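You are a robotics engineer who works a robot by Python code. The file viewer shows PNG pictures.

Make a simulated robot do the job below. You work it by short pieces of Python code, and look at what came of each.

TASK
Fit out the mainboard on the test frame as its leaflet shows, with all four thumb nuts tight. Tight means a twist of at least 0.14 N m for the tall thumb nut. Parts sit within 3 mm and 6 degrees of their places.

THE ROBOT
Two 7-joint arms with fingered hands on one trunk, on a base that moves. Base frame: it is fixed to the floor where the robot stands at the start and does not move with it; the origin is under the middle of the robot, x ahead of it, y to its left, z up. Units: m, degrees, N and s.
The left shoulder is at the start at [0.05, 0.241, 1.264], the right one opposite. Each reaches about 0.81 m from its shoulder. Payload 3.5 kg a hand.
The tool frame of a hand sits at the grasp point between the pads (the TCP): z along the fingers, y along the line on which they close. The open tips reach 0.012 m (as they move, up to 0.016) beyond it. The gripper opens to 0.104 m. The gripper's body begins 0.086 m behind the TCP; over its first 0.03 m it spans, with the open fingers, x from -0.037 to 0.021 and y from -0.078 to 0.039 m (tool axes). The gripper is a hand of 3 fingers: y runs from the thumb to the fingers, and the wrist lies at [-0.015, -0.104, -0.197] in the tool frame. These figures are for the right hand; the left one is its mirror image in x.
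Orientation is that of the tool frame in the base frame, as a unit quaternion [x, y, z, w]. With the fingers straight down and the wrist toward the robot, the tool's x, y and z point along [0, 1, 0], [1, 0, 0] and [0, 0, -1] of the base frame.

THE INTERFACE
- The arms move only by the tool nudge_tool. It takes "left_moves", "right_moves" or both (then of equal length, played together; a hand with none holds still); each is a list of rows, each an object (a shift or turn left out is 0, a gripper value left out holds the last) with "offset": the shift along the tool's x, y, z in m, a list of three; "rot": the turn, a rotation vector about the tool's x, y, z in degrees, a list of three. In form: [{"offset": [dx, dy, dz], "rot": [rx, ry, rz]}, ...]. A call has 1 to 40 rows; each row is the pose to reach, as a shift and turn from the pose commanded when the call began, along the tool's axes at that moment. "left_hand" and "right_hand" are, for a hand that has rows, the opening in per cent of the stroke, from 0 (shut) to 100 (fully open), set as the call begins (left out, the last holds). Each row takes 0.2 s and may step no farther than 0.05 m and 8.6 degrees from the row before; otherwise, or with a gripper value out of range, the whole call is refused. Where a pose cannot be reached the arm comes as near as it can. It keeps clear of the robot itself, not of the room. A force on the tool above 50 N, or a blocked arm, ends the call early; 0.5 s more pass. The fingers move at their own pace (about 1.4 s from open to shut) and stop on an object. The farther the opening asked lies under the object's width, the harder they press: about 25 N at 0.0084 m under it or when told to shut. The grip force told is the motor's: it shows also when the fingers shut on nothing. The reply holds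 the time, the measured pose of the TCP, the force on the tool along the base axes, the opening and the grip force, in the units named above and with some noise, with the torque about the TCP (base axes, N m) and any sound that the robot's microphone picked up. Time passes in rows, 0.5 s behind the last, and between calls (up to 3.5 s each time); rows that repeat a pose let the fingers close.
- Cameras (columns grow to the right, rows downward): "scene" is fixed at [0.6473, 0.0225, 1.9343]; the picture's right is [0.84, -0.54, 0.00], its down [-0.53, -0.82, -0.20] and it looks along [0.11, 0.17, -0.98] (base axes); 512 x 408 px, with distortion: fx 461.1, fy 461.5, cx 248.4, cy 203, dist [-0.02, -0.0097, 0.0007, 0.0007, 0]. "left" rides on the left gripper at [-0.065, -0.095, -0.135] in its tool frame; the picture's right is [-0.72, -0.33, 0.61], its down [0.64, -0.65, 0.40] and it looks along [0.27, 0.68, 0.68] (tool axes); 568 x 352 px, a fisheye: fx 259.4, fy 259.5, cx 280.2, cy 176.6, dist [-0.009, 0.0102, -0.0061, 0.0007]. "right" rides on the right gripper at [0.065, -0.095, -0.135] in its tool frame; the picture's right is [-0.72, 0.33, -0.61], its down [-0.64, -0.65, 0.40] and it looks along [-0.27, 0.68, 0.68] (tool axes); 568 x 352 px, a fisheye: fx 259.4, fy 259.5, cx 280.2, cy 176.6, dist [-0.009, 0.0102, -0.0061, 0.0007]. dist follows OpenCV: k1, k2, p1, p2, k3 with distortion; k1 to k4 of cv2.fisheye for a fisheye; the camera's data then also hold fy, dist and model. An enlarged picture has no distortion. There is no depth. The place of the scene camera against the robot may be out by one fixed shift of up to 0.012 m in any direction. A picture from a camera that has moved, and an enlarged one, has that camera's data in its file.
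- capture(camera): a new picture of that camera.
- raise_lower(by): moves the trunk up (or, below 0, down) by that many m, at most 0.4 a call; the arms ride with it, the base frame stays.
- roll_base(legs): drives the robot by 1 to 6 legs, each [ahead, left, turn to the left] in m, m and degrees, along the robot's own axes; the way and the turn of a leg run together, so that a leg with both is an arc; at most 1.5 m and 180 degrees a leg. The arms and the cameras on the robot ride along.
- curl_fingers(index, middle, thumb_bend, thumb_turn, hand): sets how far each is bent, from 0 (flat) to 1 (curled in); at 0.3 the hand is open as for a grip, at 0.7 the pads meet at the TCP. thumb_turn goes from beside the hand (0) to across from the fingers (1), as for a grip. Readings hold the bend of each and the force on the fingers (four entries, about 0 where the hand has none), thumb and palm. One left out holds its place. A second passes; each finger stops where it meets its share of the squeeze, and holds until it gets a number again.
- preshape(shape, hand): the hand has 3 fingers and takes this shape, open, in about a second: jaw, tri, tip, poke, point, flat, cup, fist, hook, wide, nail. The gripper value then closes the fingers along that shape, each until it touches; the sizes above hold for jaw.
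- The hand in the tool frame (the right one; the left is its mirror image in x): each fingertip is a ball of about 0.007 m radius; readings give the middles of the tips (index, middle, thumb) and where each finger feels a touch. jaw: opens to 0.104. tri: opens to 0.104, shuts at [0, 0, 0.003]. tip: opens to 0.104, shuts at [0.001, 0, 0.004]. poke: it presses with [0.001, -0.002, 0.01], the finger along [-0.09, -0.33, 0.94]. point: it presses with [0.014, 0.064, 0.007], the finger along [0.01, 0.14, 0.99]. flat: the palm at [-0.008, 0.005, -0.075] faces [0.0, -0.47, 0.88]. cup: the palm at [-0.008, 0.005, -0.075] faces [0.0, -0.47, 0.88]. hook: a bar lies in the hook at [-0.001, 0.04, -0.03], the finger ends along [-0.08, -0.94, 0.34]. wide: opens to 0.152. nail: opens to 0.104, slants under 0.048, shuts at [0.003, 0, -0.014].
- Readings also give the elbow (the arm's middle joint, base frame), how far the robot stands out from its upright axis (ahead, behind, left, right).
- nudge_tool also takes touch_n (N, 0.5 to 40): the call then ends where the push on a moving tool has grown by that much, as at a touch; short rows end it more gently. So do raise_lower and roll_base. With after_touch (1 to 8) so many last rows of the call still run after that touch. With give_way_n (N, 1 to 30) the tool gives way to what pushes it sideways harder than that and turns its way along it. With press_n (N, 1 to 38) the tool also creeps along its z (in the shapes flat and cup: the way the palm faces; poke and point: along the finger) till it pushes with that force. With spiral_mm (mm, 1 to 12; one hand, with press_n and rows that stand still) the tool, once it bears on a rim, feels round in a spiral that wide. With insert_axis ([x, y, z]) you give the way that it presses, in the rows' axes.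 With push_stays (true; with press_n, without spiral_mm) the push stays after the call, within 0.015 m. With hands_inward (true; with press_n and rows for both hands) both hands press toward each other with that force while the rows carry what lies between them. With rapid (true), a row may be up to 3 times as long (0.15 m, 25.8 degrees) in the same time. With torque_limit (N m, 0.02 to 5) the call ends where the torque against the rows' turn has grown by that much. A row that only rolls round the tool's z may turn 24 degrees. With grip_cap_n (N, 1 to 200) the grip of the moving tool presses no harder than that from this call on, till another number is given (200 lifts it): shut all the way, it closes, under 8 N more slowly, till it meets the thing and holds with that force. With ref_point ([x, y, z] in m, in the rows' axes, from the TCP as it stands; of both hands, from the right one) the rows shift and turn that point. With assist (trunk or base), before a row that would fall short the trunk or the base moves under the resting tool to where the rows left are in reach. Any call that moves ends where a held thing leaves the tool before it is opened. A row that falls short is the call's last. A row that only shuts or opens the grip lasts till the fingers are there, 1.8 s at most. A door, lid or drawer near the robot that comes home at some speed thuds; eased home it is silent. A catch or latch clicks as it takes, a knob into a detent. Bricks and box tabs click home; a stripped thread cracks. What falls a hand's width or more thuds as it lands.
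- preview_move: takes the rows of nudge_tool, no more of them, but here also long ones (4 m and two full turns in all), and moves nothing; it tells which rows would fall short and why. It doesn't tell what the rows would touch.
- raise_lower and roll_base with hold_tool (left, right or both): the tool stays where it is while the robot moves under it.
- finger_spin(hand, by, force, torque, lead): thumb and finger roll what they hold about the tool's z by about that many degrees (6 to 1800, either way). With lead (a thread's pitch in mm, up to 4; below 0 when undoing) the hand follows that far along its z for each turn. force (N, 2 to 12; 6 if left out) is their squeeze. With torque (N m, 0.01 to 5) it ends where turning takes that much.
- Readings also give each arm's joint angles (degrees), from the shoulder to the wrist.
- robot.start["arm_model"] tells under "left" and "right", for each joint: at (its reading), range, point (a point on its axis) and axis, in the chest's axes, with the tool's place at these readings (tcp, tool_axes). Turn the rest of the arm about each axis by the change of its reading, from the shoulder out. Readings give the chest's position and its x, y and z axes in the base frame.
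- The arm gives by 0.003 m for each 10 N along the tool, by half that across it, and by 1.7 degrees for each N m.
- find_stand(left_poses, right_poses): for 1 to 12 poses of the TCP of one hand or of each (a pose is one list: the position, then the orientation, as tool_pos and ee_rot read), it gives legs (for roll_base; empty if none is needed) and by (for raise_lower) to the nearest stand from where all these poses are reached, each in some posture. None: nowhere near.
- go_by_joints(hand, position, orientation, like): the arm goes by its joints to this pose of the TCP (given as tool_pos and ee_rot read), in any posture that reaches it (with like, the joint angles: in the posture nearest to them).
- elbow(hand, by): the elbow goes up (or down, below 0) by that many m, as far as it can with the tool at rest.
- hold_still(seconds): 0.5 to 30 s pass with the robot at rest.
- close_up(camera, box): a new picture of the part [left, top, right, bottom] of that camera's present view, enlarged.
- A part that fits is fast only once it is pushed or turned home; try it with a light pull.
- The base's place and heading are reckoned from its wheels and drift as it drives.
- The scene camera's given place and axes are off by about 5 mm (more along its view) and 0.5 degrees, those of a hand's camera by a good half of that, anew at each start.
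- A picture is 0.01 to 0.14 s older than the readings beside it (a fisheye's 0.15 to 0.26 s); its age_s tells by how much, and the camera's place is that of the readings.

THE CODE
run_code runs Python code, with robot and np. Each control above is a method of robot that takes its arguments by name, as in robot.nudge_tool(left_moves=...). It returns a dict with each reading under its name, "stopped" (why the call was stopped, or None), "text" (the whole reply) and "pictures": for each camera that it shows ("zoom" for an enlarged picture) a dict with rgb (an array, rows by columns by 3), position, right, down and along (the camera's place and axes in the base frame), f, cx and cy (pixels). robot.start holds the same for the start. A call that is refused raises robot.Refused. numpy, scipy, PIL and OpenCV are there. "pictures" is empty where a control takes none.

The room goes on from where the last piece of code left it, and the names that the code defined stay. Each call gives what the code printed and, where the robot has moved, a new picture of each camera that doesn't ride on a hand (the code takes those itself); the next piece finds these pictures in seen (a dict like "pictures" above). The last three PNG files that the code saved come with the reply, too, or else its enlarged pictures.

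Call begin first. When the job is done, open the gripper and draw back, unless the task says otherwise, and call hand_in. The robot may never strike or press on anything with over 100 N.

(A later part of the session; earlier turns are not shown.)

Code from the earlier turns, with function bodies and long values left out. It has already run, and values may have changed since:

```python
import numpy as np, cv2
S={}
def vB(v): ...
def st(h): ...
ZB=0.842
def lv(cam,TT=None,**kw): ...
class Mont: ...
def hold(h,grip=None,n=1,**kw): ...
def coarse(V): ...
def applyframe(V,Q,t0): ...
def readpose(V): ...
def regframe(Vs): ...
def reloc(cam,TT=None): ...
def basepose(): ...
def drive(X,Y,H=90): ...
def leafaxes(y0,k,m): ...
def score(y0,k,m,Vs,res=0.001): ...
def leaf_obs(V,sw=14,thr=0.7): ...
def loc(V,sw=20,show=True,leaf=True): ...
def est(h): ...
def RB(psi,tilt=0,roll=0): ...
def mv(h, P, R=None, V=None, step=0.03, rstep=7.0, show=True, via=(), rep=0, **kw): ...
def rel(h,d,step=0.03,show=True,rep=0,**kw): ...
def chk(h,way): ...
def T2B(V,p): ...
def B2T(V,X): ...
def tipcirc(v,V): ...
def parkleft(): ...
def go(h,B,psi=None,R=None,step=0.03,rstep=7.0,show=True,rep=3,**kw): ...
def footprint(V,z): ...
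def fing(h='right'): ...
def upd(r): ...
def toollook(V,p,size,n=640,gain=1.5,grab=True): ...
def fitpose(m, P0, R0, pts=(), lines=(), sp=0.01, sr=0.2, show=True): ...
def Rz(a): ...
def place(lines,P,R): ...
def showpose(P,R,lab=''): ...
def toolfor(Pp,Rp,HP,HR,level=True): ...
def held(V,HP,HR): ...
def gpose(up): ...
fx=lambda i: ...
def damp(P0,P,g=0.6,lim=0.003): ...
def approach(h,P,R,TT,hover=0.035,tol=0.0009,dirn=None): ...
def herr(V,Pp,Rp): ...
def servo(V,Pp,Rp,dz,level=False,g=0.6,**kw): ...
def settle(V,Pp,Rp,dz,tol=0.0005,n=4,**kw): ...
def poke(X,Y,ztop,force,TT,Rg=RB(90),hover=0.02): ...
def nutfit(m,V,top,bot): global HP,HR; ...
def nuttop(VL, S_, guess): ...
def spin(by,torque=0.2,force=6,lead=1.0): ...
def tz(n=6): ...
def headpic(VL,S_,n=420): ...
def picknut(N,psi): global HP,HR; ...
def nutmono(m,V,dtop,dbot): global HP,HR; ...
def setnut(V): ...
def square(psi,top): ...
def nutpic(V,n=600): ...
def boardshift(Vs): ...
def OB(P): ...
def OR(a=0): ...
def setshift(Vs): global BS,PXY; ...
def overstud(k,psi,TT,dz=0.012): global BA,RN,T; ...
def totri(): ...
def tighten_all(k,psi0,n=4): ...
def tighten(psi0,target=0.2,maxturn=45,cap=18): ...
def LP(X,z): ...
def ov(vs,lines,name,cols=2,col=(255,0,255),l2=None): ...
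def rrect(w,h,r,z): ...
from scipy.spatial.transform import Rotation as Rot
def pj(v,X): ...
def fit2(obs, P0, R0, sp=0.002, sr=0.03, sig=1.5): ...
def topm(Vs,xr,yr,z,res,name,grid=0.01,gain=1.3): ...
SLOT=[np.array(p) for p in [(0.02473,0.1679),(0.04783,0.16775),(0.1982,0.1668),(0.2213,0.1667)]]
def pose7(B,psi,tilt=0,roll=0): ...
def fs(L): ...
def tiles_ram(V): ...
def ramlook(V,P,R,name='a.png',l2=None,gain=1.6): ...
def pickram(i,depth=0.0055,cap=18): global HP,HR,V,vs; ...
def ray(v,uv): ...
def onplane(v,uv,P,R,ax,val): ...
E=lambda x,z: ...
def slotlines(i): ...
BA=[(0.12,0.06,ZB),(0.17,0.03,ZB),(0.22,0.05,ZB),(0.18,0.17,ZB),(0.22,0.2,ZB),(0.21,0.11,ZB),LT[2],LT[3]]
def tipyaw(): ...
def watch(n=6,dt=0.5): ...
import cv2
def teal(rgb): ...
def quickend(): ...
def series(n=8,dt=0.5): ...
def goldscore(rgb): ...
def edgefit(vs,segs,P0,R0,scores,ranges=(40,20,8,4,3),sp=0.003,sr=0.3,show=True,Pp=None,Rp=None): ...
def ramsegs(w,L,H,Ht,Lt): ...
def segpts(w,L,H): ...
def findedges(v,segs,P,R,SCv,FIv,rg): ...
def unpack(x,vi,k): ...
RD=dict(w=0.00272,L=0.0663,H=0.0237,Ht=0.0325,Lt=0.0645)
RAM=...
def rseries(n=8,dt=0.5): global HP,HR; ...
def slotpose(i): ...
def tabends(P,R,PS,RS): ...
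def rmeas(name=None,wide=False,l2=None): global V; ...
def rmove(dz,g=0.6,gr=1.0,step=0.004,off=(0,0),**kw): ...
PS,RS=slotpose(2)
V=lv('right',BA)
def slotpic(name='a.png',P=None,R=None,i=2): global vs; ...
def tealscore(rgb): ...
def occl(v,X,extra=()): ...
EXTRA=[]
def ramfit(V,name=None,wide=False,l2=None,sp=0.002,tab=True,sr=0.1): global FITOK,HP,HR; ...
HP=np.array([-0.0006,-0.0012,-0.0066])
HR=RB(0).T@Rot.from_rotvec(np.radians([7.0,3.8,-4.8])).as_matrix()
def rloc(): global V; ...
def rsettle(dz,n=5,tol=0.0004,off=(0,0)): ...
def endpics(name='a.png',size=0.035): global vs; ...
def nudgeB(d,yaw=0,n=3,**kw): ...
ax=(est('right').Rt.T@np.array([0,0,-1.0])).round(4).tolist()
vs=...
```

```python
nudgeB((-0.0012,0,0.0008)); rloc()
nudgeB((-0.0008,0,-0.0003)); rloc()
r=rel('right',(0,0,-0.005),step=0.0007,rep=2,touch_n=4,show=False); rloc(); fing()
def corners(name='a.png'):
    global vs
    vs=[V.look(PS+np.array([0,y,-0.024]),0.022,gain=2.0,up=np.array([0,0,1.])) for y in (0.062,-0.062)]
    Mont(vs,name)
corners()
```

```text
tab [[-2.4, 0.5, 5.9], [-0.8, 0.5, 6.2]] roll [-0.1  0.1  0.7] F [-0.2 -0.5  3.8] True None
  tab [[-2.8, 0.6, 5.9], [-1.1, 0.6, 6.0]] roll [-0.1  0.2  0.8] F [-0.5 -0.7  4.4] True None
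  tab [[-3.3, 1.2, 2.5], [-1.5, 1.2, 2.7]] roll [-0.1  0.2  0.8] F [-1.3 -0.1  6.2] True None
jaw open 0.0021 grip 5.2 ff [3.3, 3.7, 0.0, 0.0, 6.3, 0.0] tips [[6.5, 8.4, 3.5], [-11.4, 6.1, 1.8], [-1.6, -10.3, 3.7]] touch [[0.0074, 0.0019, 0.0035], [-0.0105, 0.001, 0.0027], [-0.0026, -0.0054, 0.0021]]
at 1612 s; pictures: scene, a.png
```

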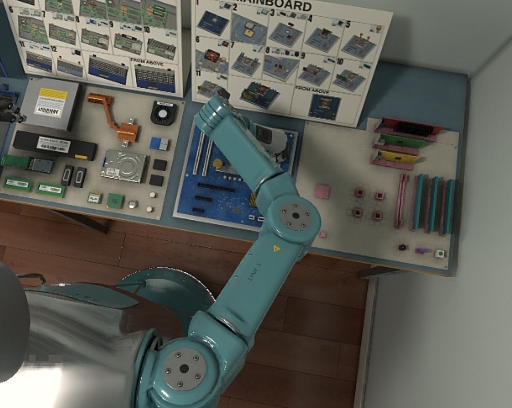

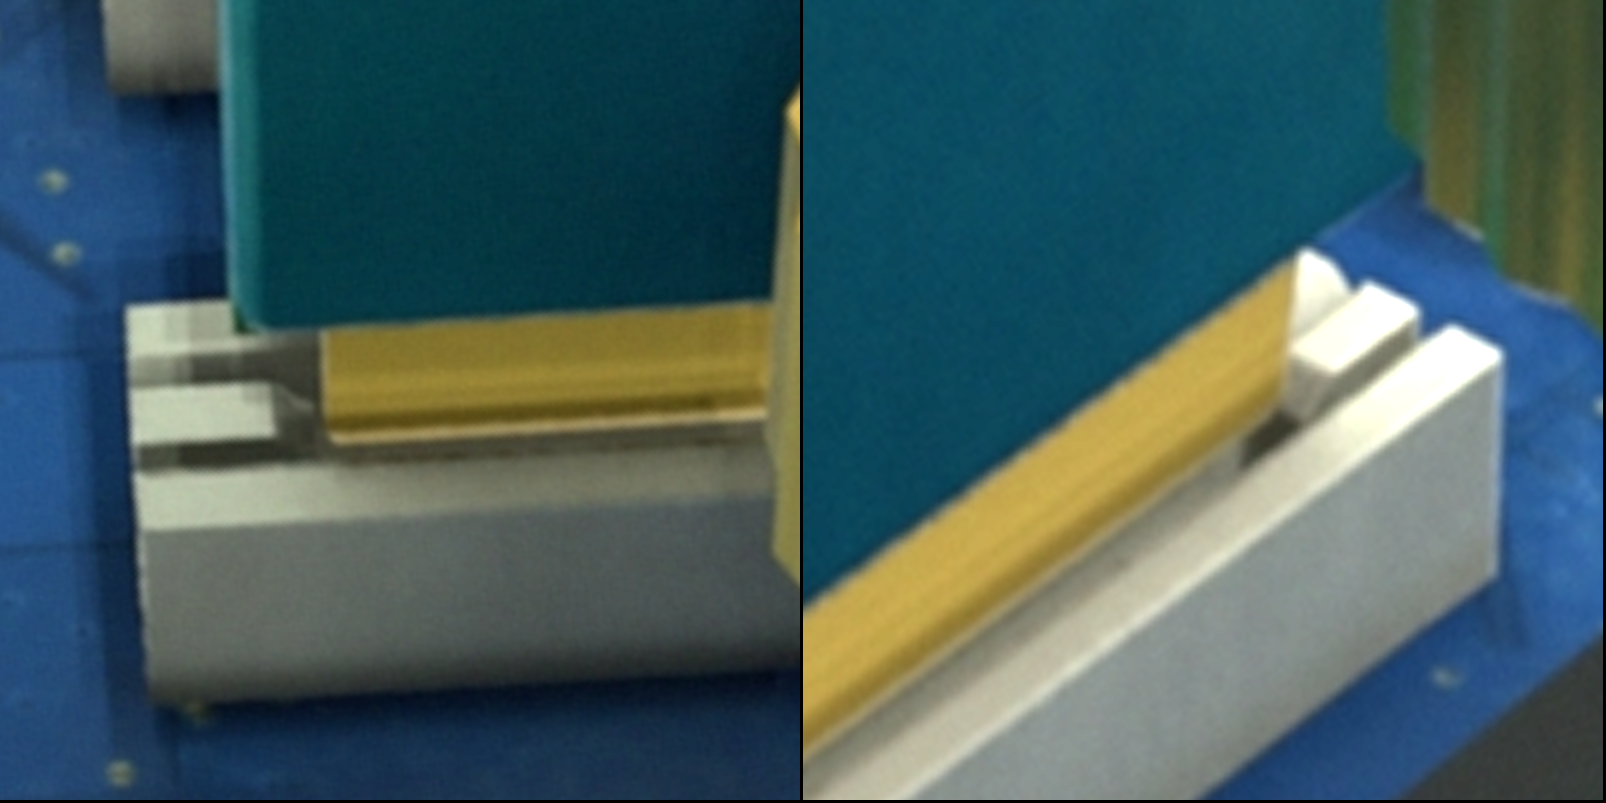

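```python
def seatfit(V,h0,name=None,sz=0.002,sx=0.0003,fine=False):
    # fit with the tab's bottom tied to the groove line
    global HP,HR
    V.tile(PS+np.array([0,0.012,-0.012]),0.15); t=V.tiles[-1]
    m=cv2.dilate(occl(t,PS,EXTRA),np.ones((5,5),np.uint8))>0
    def g(rgb):
        s=tealscore(rgb).astype(float); s[m]=np.nan; return s
    b=np.array([0,0,RD['Ht']]); segs=ramsegs(**RD); segs=[(np.array(s[0])+b,np.array(s[1])+b)+s[2:] for s in segs[:4]+segs[6:]]
    P0=PS-RS@b+[0,0,h0]
    P,R,obs=edgefit([t],segs,P0,RS,[g],ranges=(25,12,6,4,3),sp=(sx,0.001,sz),sr=(0.05,0.2,0.003))
    P=P+R@b; e=tabends(P,R,PS,RS)
    print('seatfit tab',(e*1000).round(1).tolist(),'rot',np.degrees(Rot.from_matrix(RS.T@R).as_rotvec()).round(1),'in tool',(B2T(V,P)*1000).round(1))
    if name:
        w=dict(t); k=2.2; w['rgb']=np.clip(cv2.resize(t['rgb'],None,fx=k,fy=k,interpolation=cv2.INTER_CUBIC)*1.6,0,255).astype(np.uint8)
        w.update(f=t['f']*k,cx=(t['cx']+0.5)*k-0.5,cy=(t['cy']+0.5)*k-0.5,w=w['rgb'].shape[1],h=w['rgb'].shape[0])
        for o in obs: cv2.circle(w['rgb'],tuple(int(round(a)) for a in (o[2]+0.5)*k-0.5),2,(255,255,0),-1)
        ov([w],place(RAM,P,R),name)
    return P,R
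P,R=seatfit(V,0.007,'a.png')
a,b=vs
for vv,uv in [(a,(340,445)),(b,(1275-803,412))]:
    print([ (onplane(vv,uv,PS-[0,0,RD['Ht']],RS,2,h)*1000).round(2).tolist() for h in (0.0065,0.007,0.0075)])
for vv,uv in [(a,(275,436)),(a,(271,383)),(a,(145,530)),(a,(127,305)),(a,(140,474)),(b,(1333-803,378)),(b,(1292-803,348)),(b,(1501-803,352))]:
    print((onplane(vv,uv,PS-[0,0,RD['Ht']],RS,2,0.008)*1000).round(2))
```

```text
edges [(25, -0.1), (10, -0.1), (6, -0.3), (2, 0.6), (3, -0.5), (10, 0.0), (1, -0.3), 0] mad 0.36 sd [0.22 0.15 0.38] [0.21 0.55 0.15]
seatfit tab [[-0.0, 0.4, 7.8], [-0.0, 0.4, 8.0]] rot [-0.1 -6.7  0. ] in tool [ -1.9  -2.5 -11.6]
[[-0.24, 63.64, 6.5], [-0.64, 63.67, 7.0], [-1.04, 63.69, 7.5]]
[[0.11, -64.79, 6.5], [-0.29, -64.31, 7.0], [-0.69, -63.84, 7.5]]
[-0.99 65.48  8.  ]
[ 0.89 65.47  8.  ]
[-4.  69.2  8. ]
[ 4.  69.3  8. ]
[-2.05 69.24  8.  ]
[ -1.34 -65.55   8.  ]
[  0.39 -65.84   8.  ]
[ -4.13 -69.49   8.  ]
at 1612 s; pictures: a.png
```

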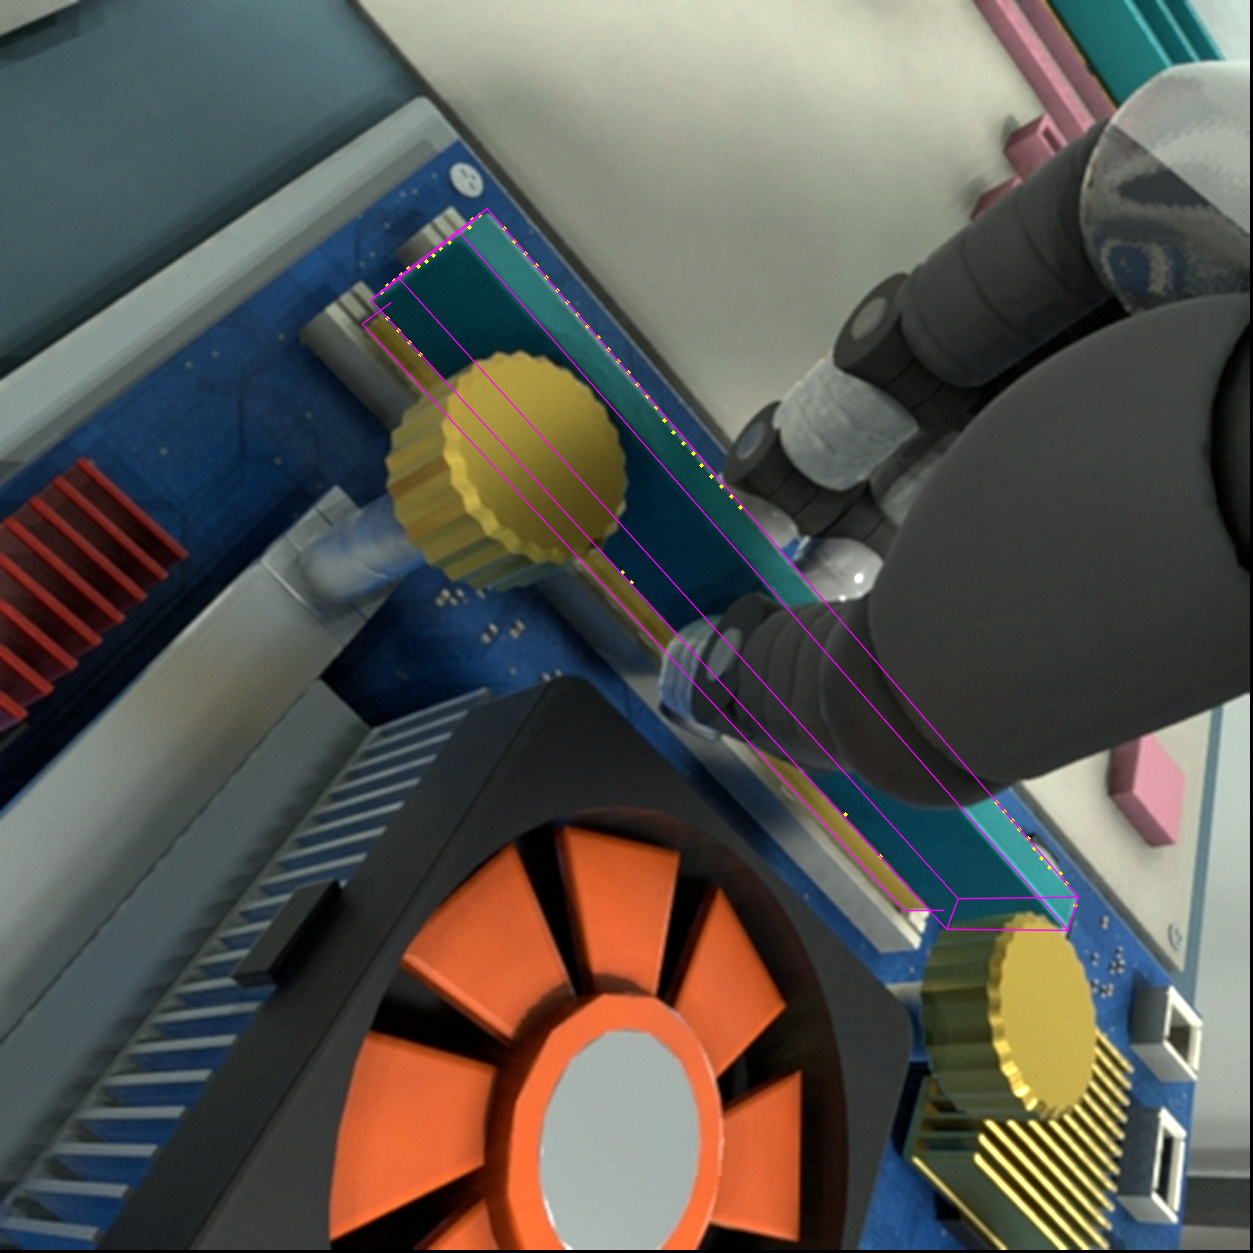

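```python
nudgeB((0.0028,-0.0005,0.0006),yaw=-0.5,n=4); rloc(); P,R=seatfit(V,0.007)
hold('right',0,n=3,grip_cap_n=10); rloc(); P,R=seatfit(V,0.007); fing()
corners()
```

```text
tab [[-1.8, 1.2, 1.2], [-0.1, 1.2, 1.6]] roll [-0.2  0.2  0.8] F [-0.3  0.1  4.4] True None
edges [(25, -0.1), (10, 0.0), (6, -0.4), (8, -0.1), (3, -0.9), (10, 0.2), (3, -0.5), 0] mad 0.22 sd [0.22 0.14 0.31] [0.18 0.53 0.15]
seatfit tab [[-0.2, 0.5, 7.4], [-0.3, 0.5, 7.9]] rot [-0.2 -1.7 -0.1] in tool [ -2.1  -1.3 -12.7]
  tab [[-1.7, 1.4, 1.1], [0.1, 1.5, 1.5]] roll [-0.2  0.2  0.8] F [-1.3  1.8  4.2] True None
edges [(25, -0.1), (12, 0.0), (6, -0.2), (5, 0.0), (3, -0.6), (10, 0.3), (2, -0.3), 0] mad 0.22 sd [0.21 0.14 0.32] [0.19 0.52 0.15]
seatfit tab [[-0.1, 0.6, 7.5], [-0.2, 0.6, 8.0]] rot [-0.2 -4.  -0. ] in tool [ -2.1  -2.5 -12.9]
jaw open 0.0012 grip 9.8 ff [4.9, 5.4, 0.0, 0.0, 11.2, 0.0] tips [[6.3, 6.1, 3.8], [-11.0, 4.6, 2.4], [-1.2, -11.1, 4.0]] touch [[0.0061, 0.0023, 0.0042], [-0.011, 0.0006, 0.0022], [-0.0017, -0.0046, 0.0037]]
at 1614 s; pictures: scene, a.png
```

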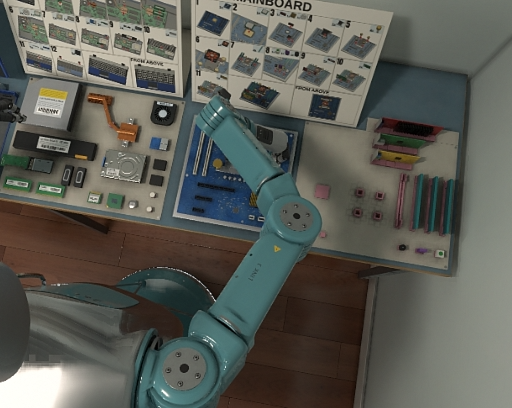

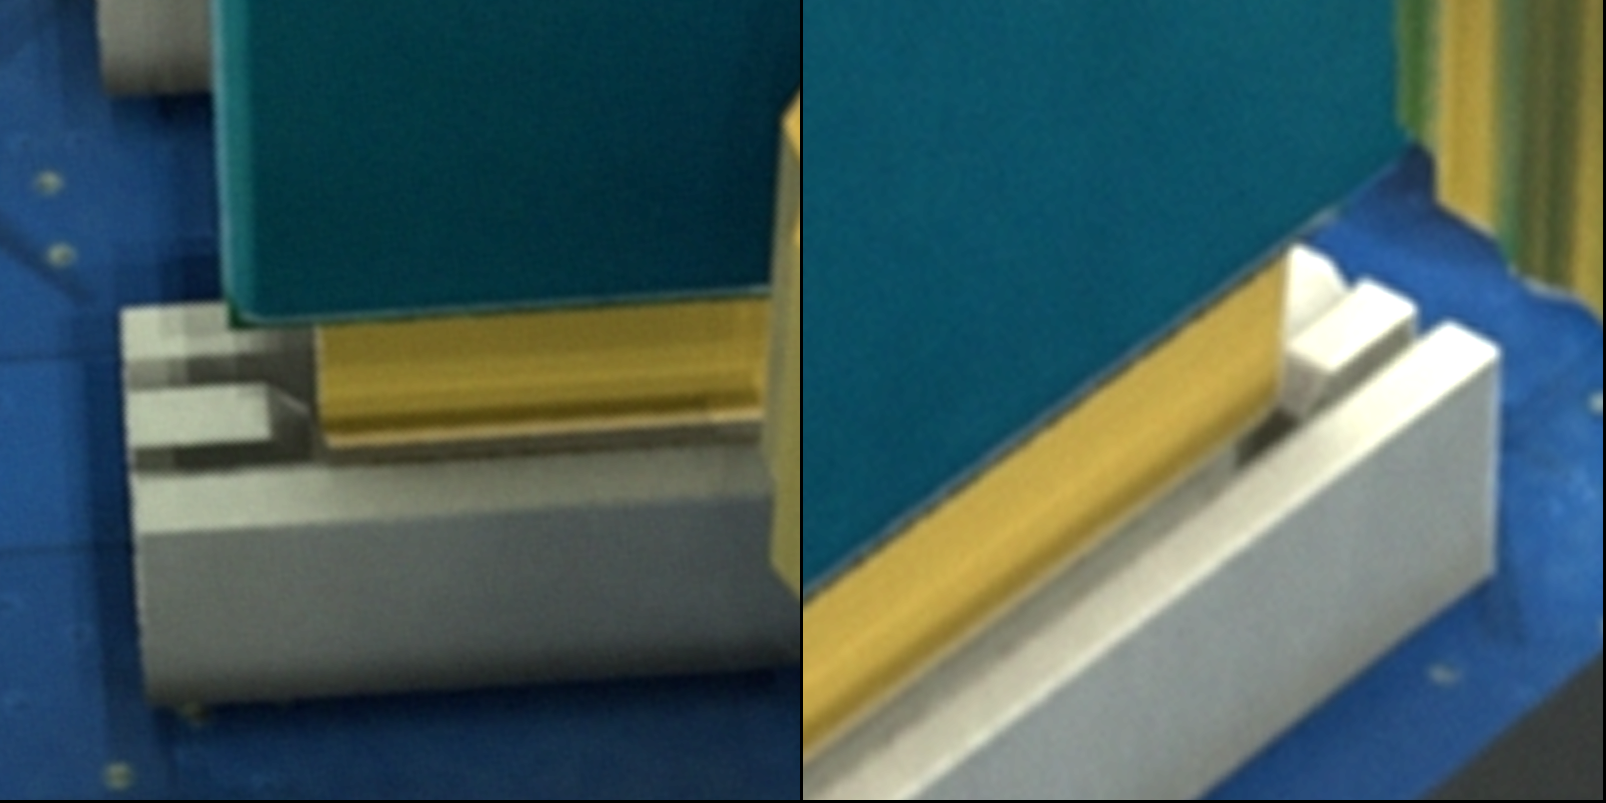

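```python
hold('right',0,n=2,grip_cap_n=15)
nudgeB((0.0025,-0.0005,0.0005),n=4); rloc(); P,R=seatfit(V,0.007)
r=hold('right',n=8,press_n=10,insert_axis=(est('right').Rt.T@np.array([0,0,-1.0])).round(4).tolist()); rloc(); fing()
P,R=seatfit(V,0.005,sz=0.004)
corners()
```

```text
tab [[-1.3, 1.1, 1.1], [0.6, 1.1, 1.1]] roll [-0.   0.4  0.9] F [-2.9  3.7  2.8] True None
edges [(25, -0.1), (11, 0.1), (6, -0.4), (7, -0.0), (3, -0.4), (10, 0.2), (2, -0.5), 0] mad 0.20 sd [0.22 0.14 0.34] [0.19 0.52 0.15]
seatfit tab [[-0.1, 0.6, 7.6], [-0.2, 0.6, 7.9]] rot [-0.1 -3.1 -0. ] in tool [ -1.7  -2.7 -13.2]
  tab [[-1.1, 1.3, -0.2], [0.7, 1.4, -0.5]] roll [0.1 0.3 0.8] F [-4.   2.8  8.9] True None
jaw open 0.0014 grip 14.6 ff [6.4, 8.2, 0.0, 0.0, 16.9, 0.0] tips [[6.1, 6.6, 2.9], [-10.9, 4.7, 1.4], [-1.9, -11.9, 3.3]] touch [[0.0061, 0.0006, 0.0029], [-0.0106, -0.0007, 0.0012], [-0.0024, -0.0058, 0.0036]]
edges [(25, -0.1), (11, -0.0), (6, -0.3), (5, -0.2), (3, -0.4), (10, 0.2), (2, -0.4), 0] mad 0.26 sd [0.22 0.14 0.34] [0.19 0.55 0.15]
seatfit tab [[-0.1, 0.5, 7.3], [-0.2, 0.5, 7.1]] rot [ 0.1 -3.3 -0. ] in tool [ -2.1  -2.8 -14. ]
at 1618 s; pictures: scene, a.png
```

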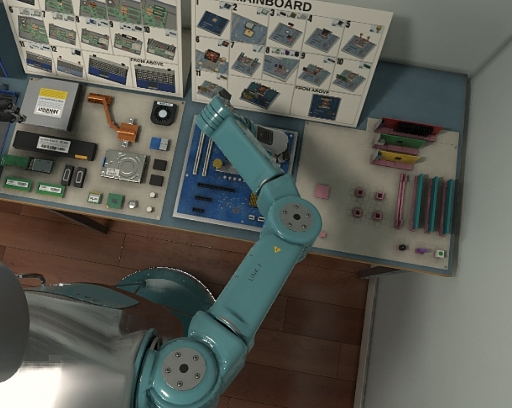

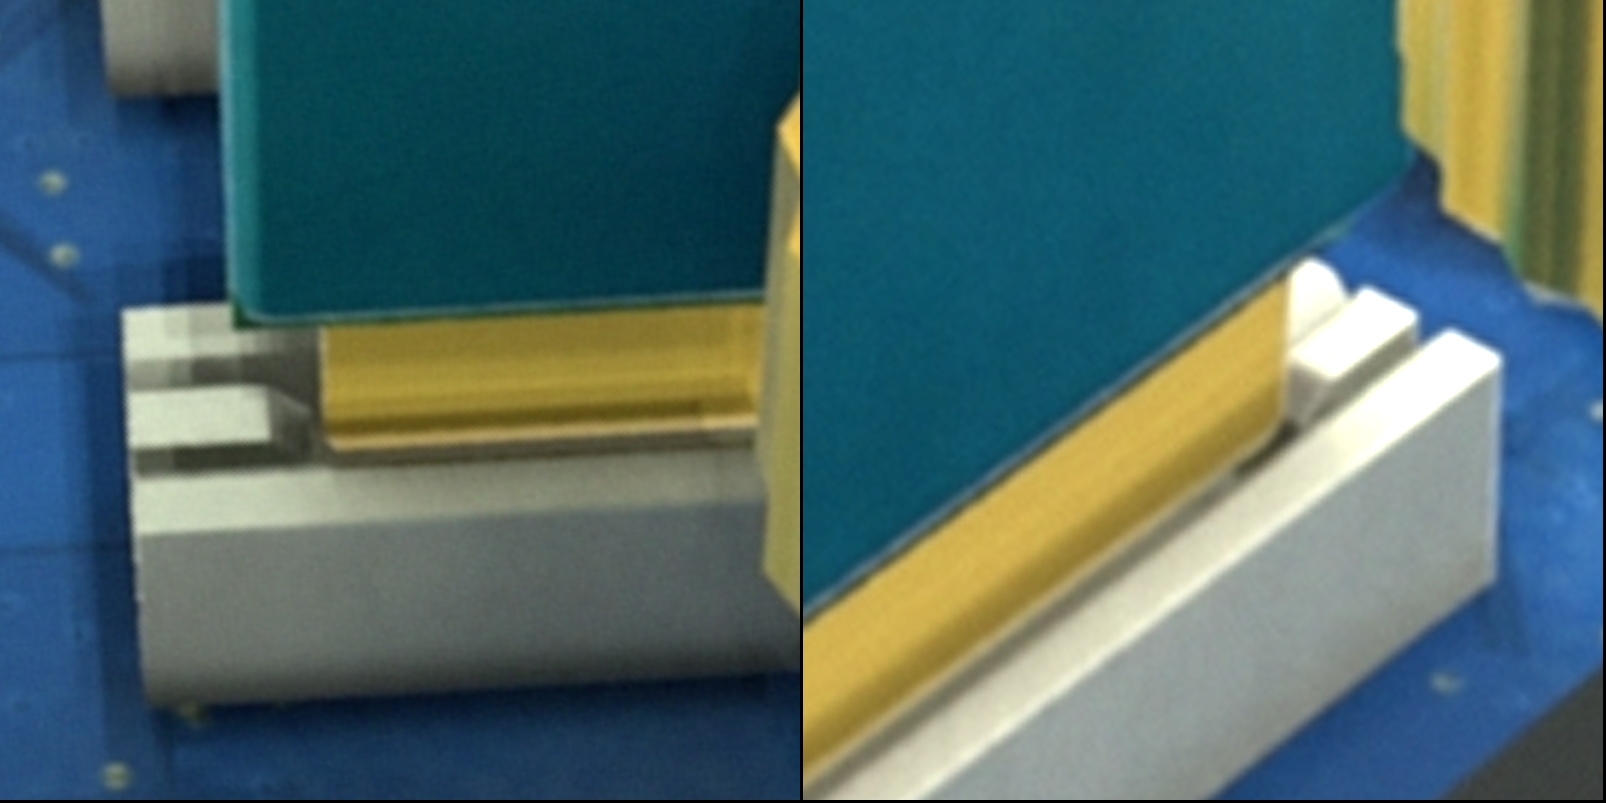

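```python
def meanF(n=3):
    hold('right',n=n); return vB(np.array(S['right_mean force']))
def turnabout(c,rotvec_deg,d=(0,0,0),**kw):
    V0=est('right'); Q=Rot.from_rotvec(np.radians(rotvec_deg)).as_matrix()
    return mv('right',Q@(V0.P-c)+c+np.array(d),Q@V0.Rt,V0,step=0.0007,rstep=0.8,rep=2,show=False,**kw)
turnabout(np.array([PS[0],PS[1],ZB+0.007]),(0,3.5,0),d=(-0.0008,0.0008,0.001))
print(meanF()); rloc(); P,R=seatfit(V,0.005,sz=0.004); fing(); st('right')
corners()
```

```text
[-2.0832 -0.3025  7.25  ]
  tab [[-1.2, 1.6, 0.1], [0.4, 1.6, -0.1]] roll [0.1 3.7 0.7] F [-2.4  0.5  7.1] True None
edges [(25, -0.1), (11, -0.1), (7, -0.5), (14, 0.1), (3, -0.2), (10, -0.2), (3, -0.9), 0] mad 0.21 sd [0.23 0.14 0.37] [0.2  0.53 0.16]
seatfit tab [[-0.1, 0.6, 7.3], [-0.1, 0.6, 7.0]] rot [0.2 0.7 0. ] in tool [ -2.4  -2.7 -13.7]
jaw open 0.0012 grip 14.9 ff [6.5, 7.8, 0.0, 0.0, 16.5, 0.0] tips [[6.1, 6.6, 2.9], [-10.9, 4.7, 1.4], [-1.9, -11.9, 3.3]] touch [[0.0066, 0.0011, 0.0033], [-0.0095, -0.0008, 0.0009], [-0.0021, -0.0058, 0.0044]]
right B [201.2 169.8 868.7] psi 5.3 z [ 0.006 -0.116 -0.993] F [-2.4  0.5  7.1] T [-0.03  0.04 -0.01] open 0.0012 grip 14.9 q [66, 30, -80, 73, 42, -106, 125] elb [ 265.  -45. 1136.] stop None
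at 1620 s; pictures: scene, a.png
```

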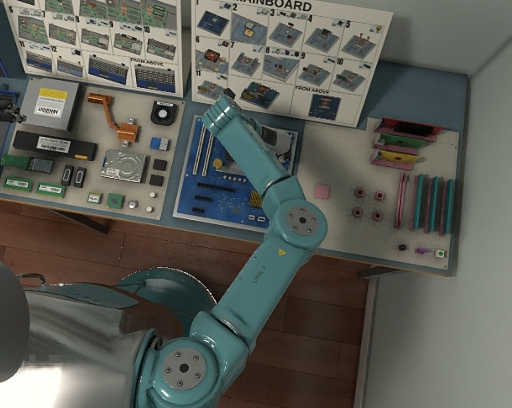

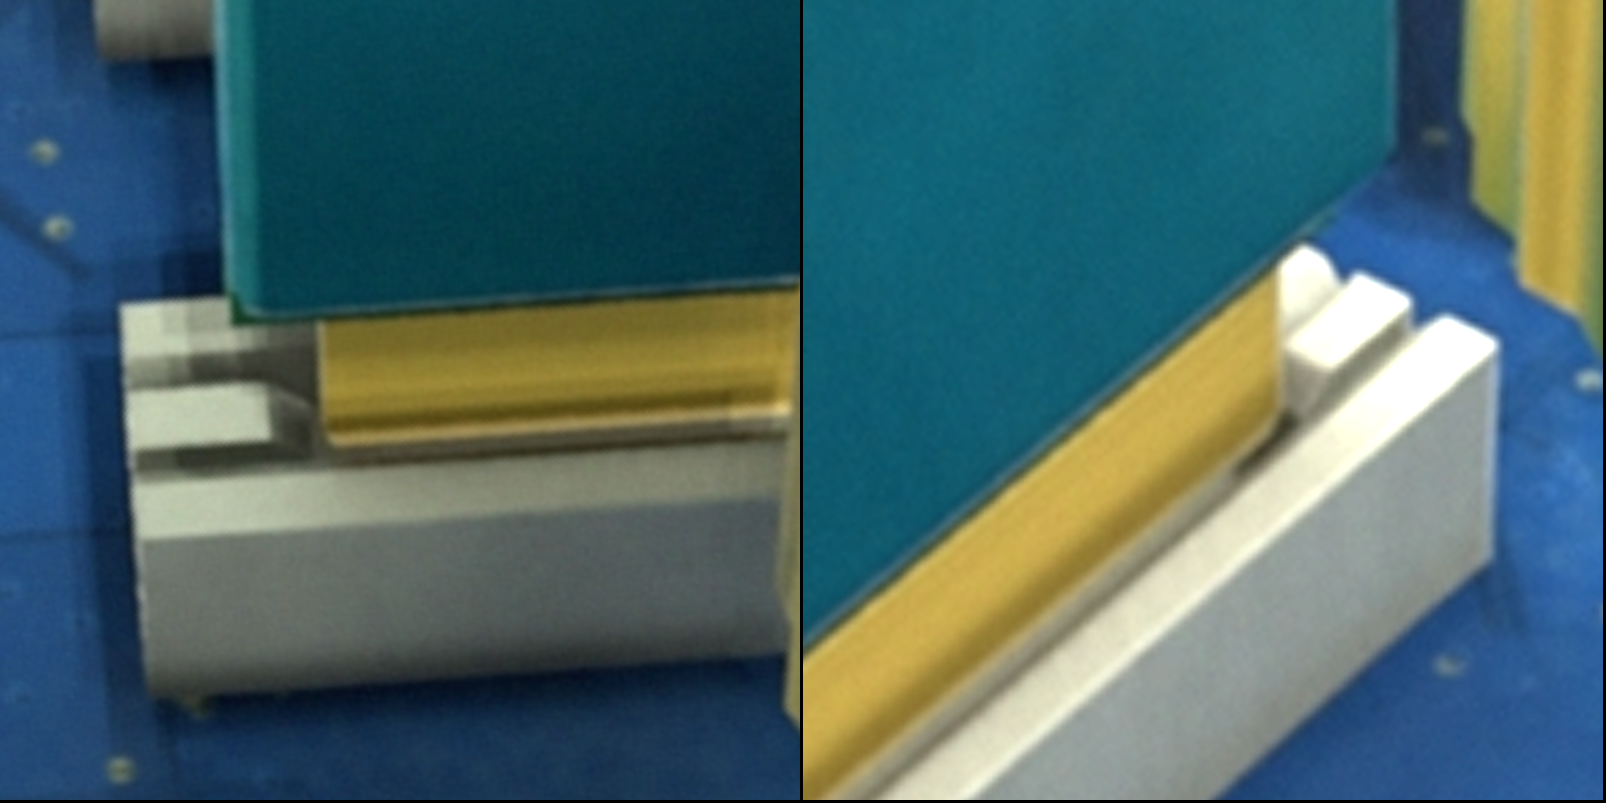

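```python
nudgeB((-0.001,0,0)); print(meanF())
def pressB(f,n=8):
    return hold('right',n=n,press_n=f,insert_axis=(est('right').Rt.T@np.array([0,0,-1.0])).round(4).tolist())
pressB(14); rloc(); fing()
P,R=seatfit(V,0.004,sz=0.004)
corners()
```

```text
[-0.7372  0.803   6.17  ]
  tab [[-2.0, 2.2, -1.8], [-0.6, 2.2, -2.1]] roll [0.1 3.5 0.6] F [-0.9 -0.5 12.8] True None
jaw open 0.0016 grip 14.7 ff [7.2, 9.2, 0.0, 0.0, 16.8, 0.0] tips [[6.1, 6.6, 2.9], [-10.9, 4.7, 1.4], [-1.9, -11.9, 3.3]] touch [[0.0057, 0.0014, 0.0044], [-0.0105, -0.001, 0.0005], [-0.0018, -0.0056, 0.0032]]
edges [(25, -0.0), (12, -0.2), (7, -0.3), (2, 0.2), (3, 0.1), (10, -0.6), (3, -0.3), 0] mad 0.28 sd [0.21 0.14 0.34] [0.21 0.5  0.15]
seatfit tab [[-0.0, 0.6, 5.7], [-0.1, 0.6, 7.4]] rot [-0.7 -4.2  0. ] in tool [ -2.4  -4.4 -14.9]
at 1624 s; pictures: scene, a.png
```

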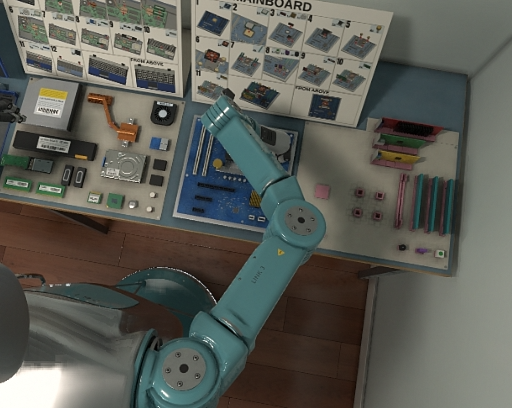

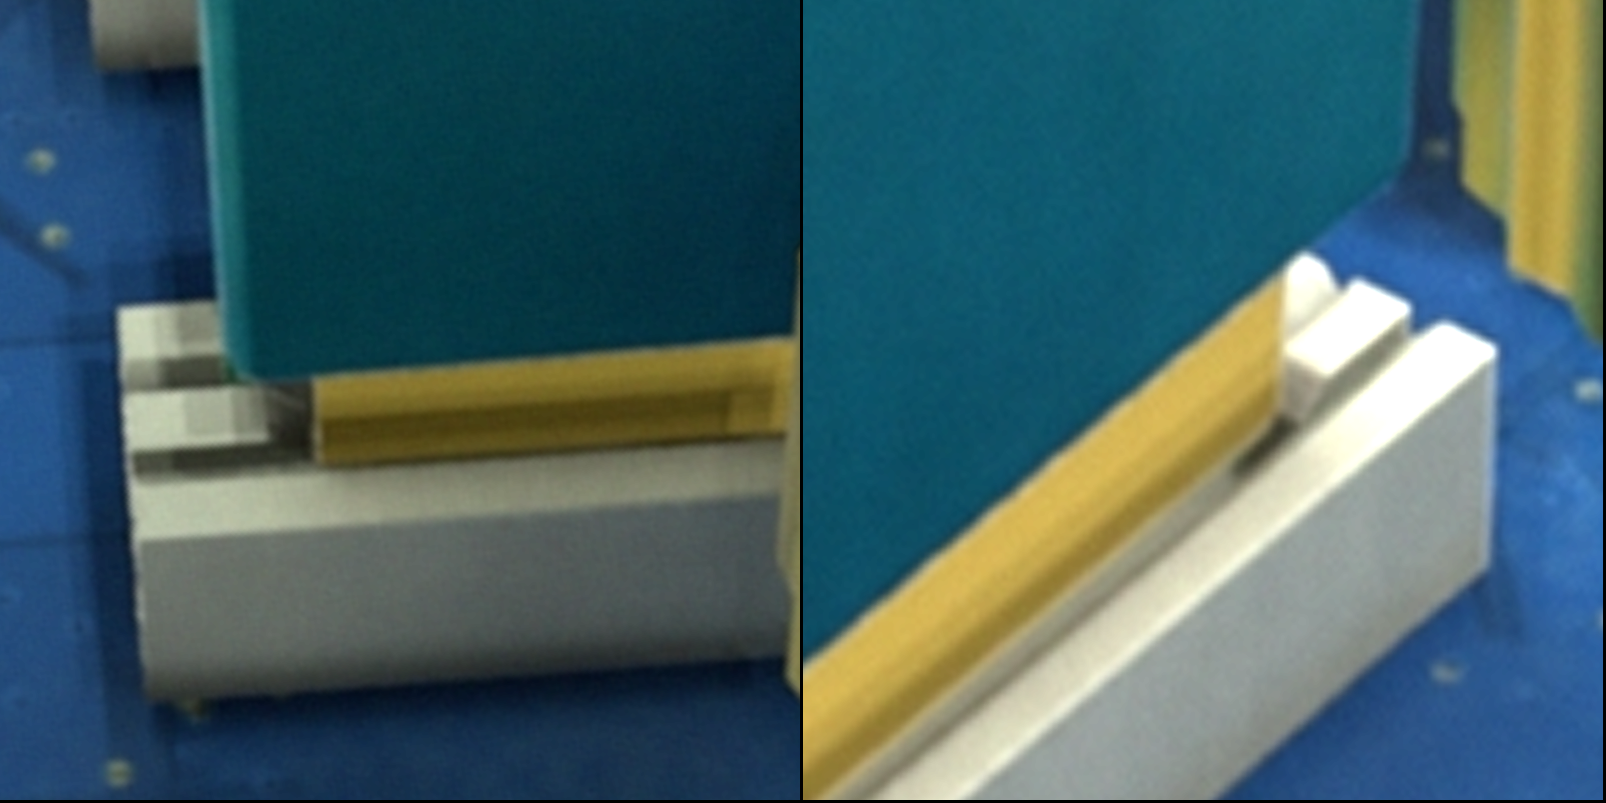

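```python
hold('right',0,n=2,grip_cap_n=20)
turnabout(np.array([PS[0],PS[1],ZB+0.007]),(0,2.5,0),d=(0.0008,0,0.0))
print(meanF()); rloc(); P,R=seatfit(V,0.004,sz=0.004)
pressB(20); rloc(); fing()
P,R=seatfit(V,0.003,sz=0.004)
corners()
```

```text
[-1.6879 -1.1444 12.15  ]
  tab [[-2.2, 2.7, -2.7], [-1.2, 2.7, -2.4]] roll [-0.2  6.3  0.4] F [-1.4 -1.1 11.6] True None
edges [(25, 0.1), (13, -0.4), (6, 0.4), (4, -0.1), (3, 1.4), (10, -0.4), (3, 0.3), 0] mad 0.30 sd [0.2  0.15 0.33] [0.23 0.45 0.15]
seatfit tab [[0.2, 0.7, 4.8], [0.2, 0.7, 7.4]] rot [-1.1 -3.9  0. ] in tool [ -2.6  -5.6 -15. ]
  tab [[-2.0, 3.1, -6.5], [-1.0, 3.1, -6.3]] roll [-0.1  6.2  0.5] F [-3.5 -1.1 18. ] True None
jaw open 0.002 grip 19.8 ff [14.1, 6.0, 0.0, 0.1, 23.0, 0.0] tips [[5.2, 4.6, 3.0], [-10.6, 5.0, 1.9], [-1.4, -9.8, 2.7]] touch [[0.0051, 0.0007, 0.0026], [-0.0097, 0.0002, 0.0009], [-0.0028, -0.0044, 0.0033]]
edges [(25, 0.2), (13, -0.4), (6, 0.6), (3, 0.0), (3, 1.4), (10, -0.4), (3, 0.6), (1, -0.3)] mad 0.39 sd [0.21 0.15 0.36] [0.23 0.51 0.15]
seatfit tab [[0.3, 0.8, 2.2], [0.2, 0.8, 5.7]] rot [-1.6 -4.3  0. ] in tool [ -2.9  -6.  -16.7]
at 1628 s; pictures: scene, a.png
```

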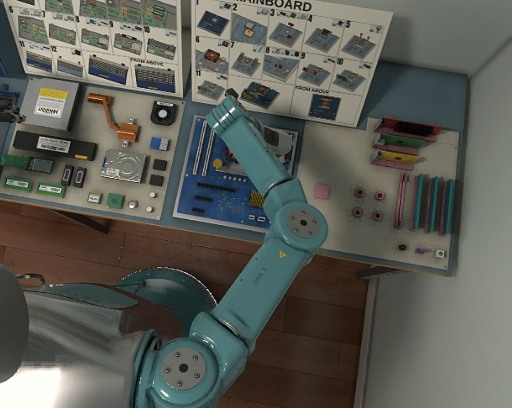

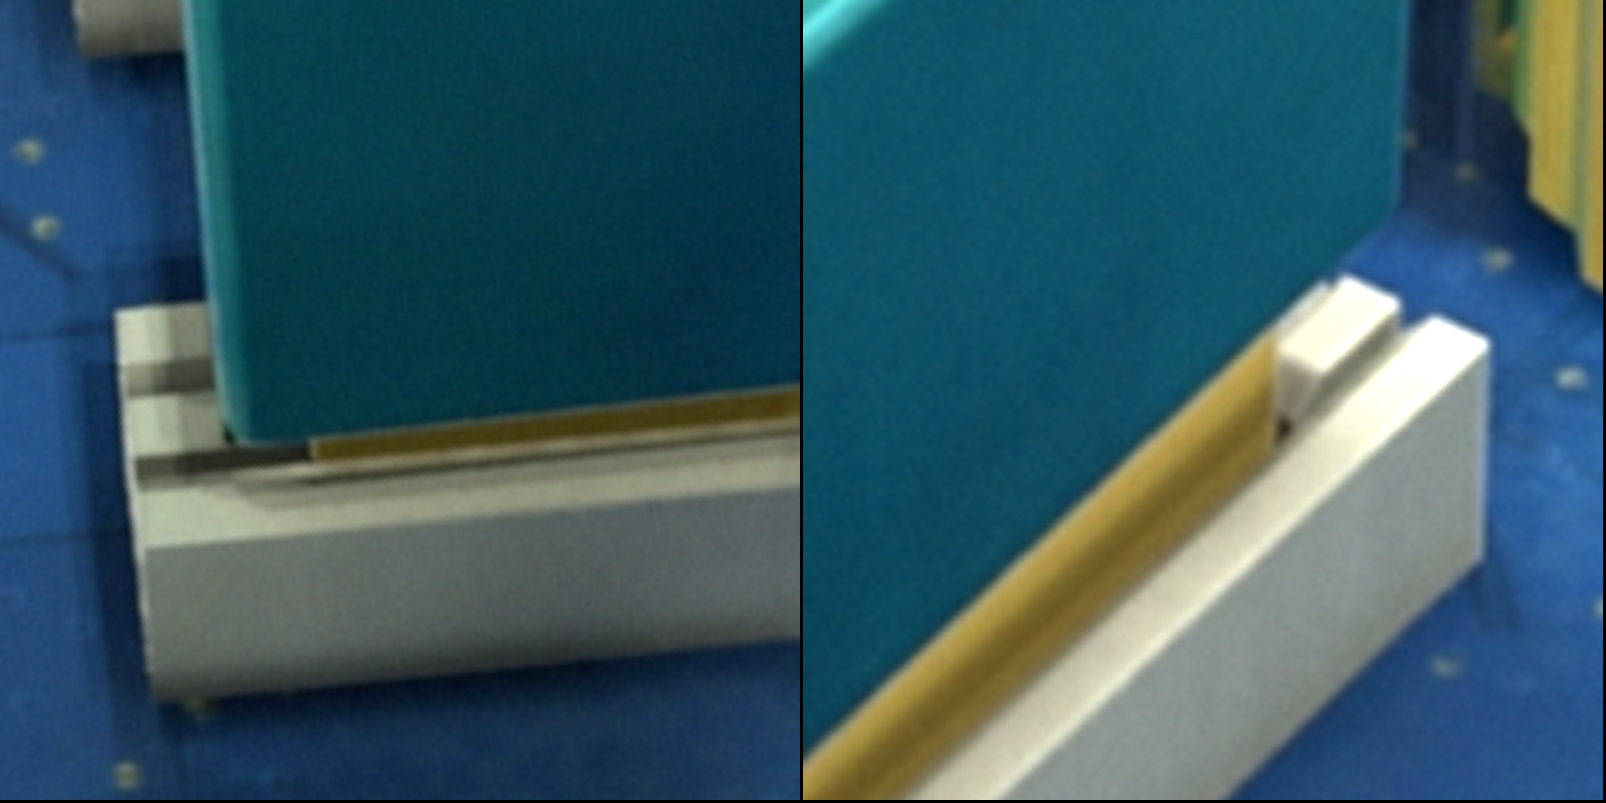

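```python
nudgeB((-0.0005,-0.0003,0))
pressB(24,n=10); rloc(); fing()
P,R=seatfit(V,0.001,sz=0.004)
corners()
```

```text
>> heard: snap
  tab [[-2.4, 2.3, -13.3], [-1.6, 2.3, -13.3]] roll [-0.   6.1  0.3] F [-1.9 -0.5 19.7] True None
jaw open 0.0031 grip 19.8 ff [11.7, 11.5, 0.1, 0.0, 23.3, 0.0] tips [[4.8, 4.3, 1.9], [-10.1, 3.8, 0.2], [-1.1, -8.9, 3.2]] touch [[0.0043, 0.0009, 0.0024], [-0.0091, 0.0002, 0.0038], [-0.0017, -0.0059, 0.0034]]
edges [(25, -0.1), (13, -0.1), (5, -0.5), (11, 0.2), (3, -0.1), (10, -0.8), (3, 0.9), (7, -0.8)] mad 0.23 sd [0.21 0.15 0.28] [0.19 0.48 0.15]
seatfit tab [[-0.0, 0.5, 2.2], [-0.1, 0.5, 1.8]] rot [ 0.2  1.4 -0. ] in tool [ -4.2  -2.8 -21.8]
at 1632 s; pictures: scene, a.png
```

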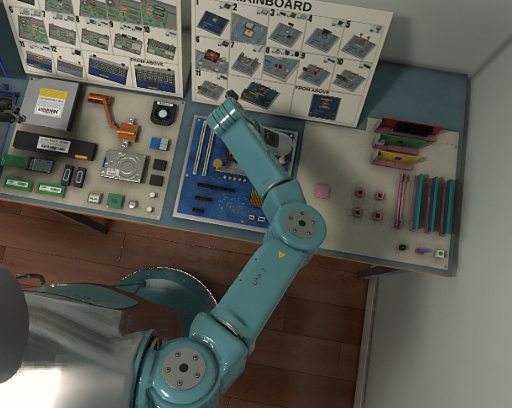

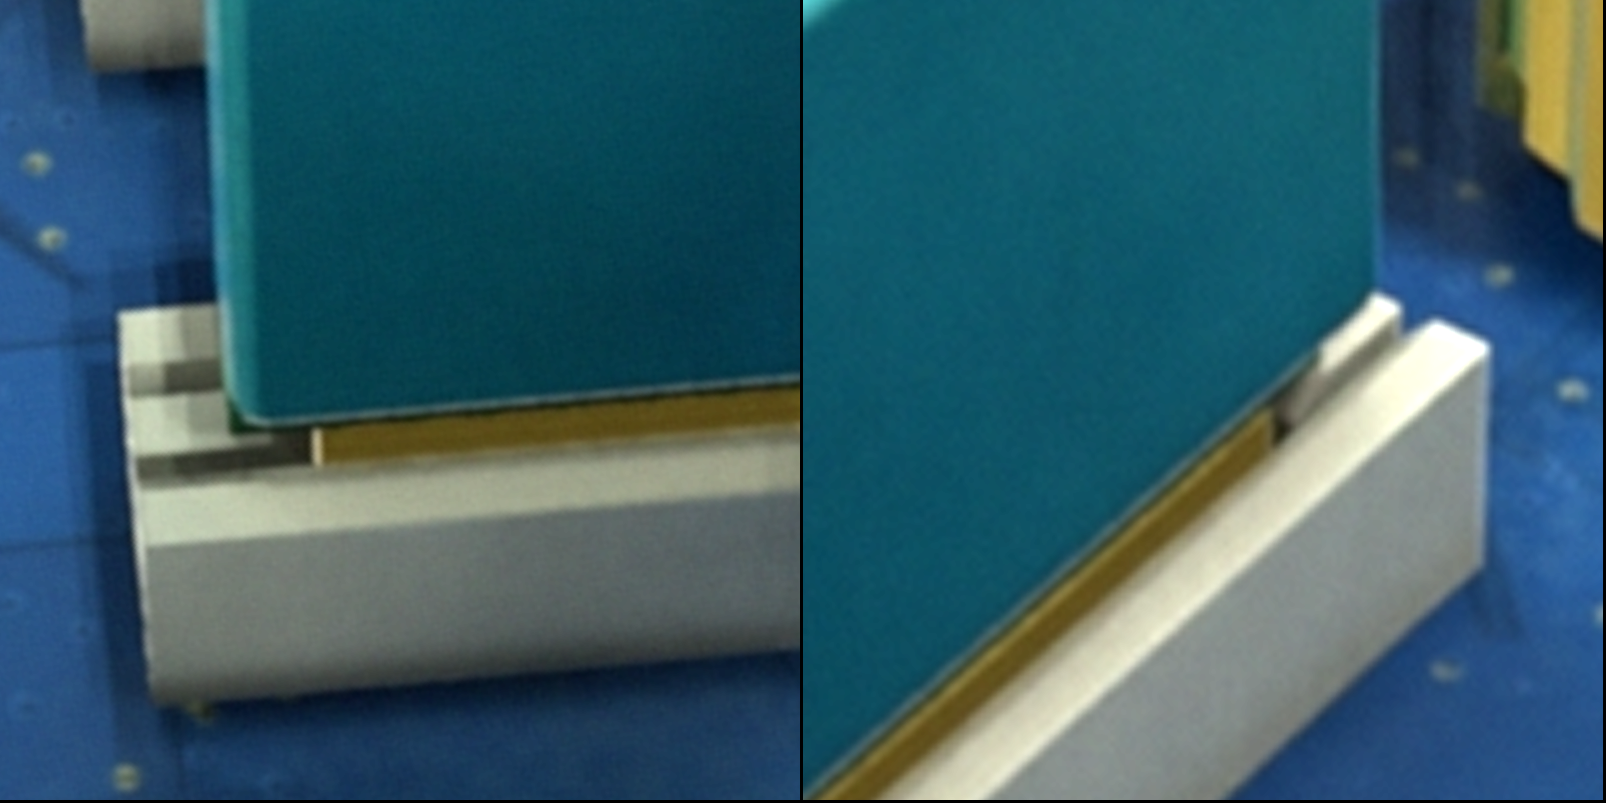

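```python
rel('right',(0,0,0.004),step=0.001,rep=1)
hold('right',0,n=2,grip_cap_n=2); st('right'); fing()
hold('right',9,n=2); st('right'); fing()
rel('right',(0,0,0.012),step=0.002,rep=1,touch_n=6)
hold('right',16,n=2)
rel('right',(0,0,0.03),step=0.006,rep=0)
go('right',(0.21,0.165,0.95),psi=0)
V=lv('right',BA)
def slotpose(i): return np.array([SLOT[i][0],SLOT[i][1]+0.0003,ZB+0.0325]),Rz(-0.34)
PS,RS=slotpose(2)
P,R=seatfit(V,0.002,'a.png')
```

```text
right B [201.  169.2 854.4] psi 4.9 z [-0.037 -0.123 -0.992] F [-0.8  2.  12.8] T [ 0.01  0.03 -0.05] open 0.0029 grip 20.4 q [64, 30, -78, 71, 42, -103, 124] elb [ 264.  -49. 1129.] stop None
right B [201.1 168.9 854.4] psi 4.9 z [-0.037 -0.123 -0.992] F [-1.7  0.8 13.1] T [ 0.03  0.01 -0.01] open 0.0003 grip 2.7 q [64, 30, -78, 71, 42, -103, 124] elb [ 264.  -49. 1129.] stop None
jaw open 0.0003 grip 2.7 ff [10.1, 1.7, 0.1, 0.1, 8.1, 0.0] tips [[5.0, 5.2, 2.9], [-10.9, 4.5, 3.0], [-1.0, -9.7, 3.0]] touch [[0.0064, 0.0029, 0.0068], [-0.0113, 0.0033, 0.0046], [-0.0013, -0.0059, 0.0038]]
right B [201.3 169.3 855.8] psi 4.9 z [-0.037 -0.123 -0.992] F [-2.3 -0.7  2.1] T [-0.02 -0.03 -0.02] open 0.0078 grip 0.0 q [64, 30, -78, 72, 42, -103, 124] elb [ 263.  -49. 1129.] stop None
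jaw open 0.0078 grip 0.0 ff [0.0, 3.2, 0.0, 0.0, 0.0, 0.1] tips [[6.1, 10.1, 3.9], [-10.6, 10.4, 3.1], [-1.1, -13.3, 4.0]] touch [None, [-0.0105, 0.0173, 0.0067], None]
right B [201.6 168.2 856.8] psi 5.1 z [-0.035 -0.117 -0.993] F [-3.3  1.   4.6] T [-0.01 -0.02 -0.02] open 0.0069 grip 0.2 q [64, 30, -78, 72, 42, -103, 124] elb [ 265.  -51. 1126.] stop stopped in row 2 (right hand): the force on the tool changed by as much as was asked; the commanded pose now lies on the row's line, as far along as the tool got
right B [203.1 168.3 884.7] psi 4.9 z [-0.038 -0.118 -0.992] F [ 0.7 -0.   0.3] T [-0.04 -0.01 -0.03] open 0.0178 grip 0.1 q [66, 33, -76, 76, 43, -107, 124] elb [ 278.  -51. 1141.] stop None
right B [211.9 164.3 948.9] psi 0.1 z [ 0.008 -0.008 -1.   ] F [ 0.4 -0.6 -1.1] T [ 0.03 -0.04 -0.01] open 0.0178 grip 0.0 q [74, 38, -81, 88, 49, -114, 136] elb [ 299.  -48. 1176.] stop None
loc right [96, 133] rms 0.27 sd [0.1  0.13 0.07] tcp [210.36 162.76 950.19] vs read [-1.5 -0.7  0.5] rot [ 0.13  0.03 -0.09]
edges [(25, 0.0), (14, 0.1), (16, -0.2), (8, 0.1), (3, -0.4), (10, 0.0), (3, -0.1), (1, -0.4)] mad 0.20 sd [0.16 0.16 0.42] [0.36 0.26 0.15]
seatfit tab [[-0.0, 0.1, 2.4], [-0.3, 0.1, 2.9]] rot [-0.2  0.6 -0.1] in tool [  5.  -12.4  73. ]
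at 1643 s; pictures: scene, a.png
```

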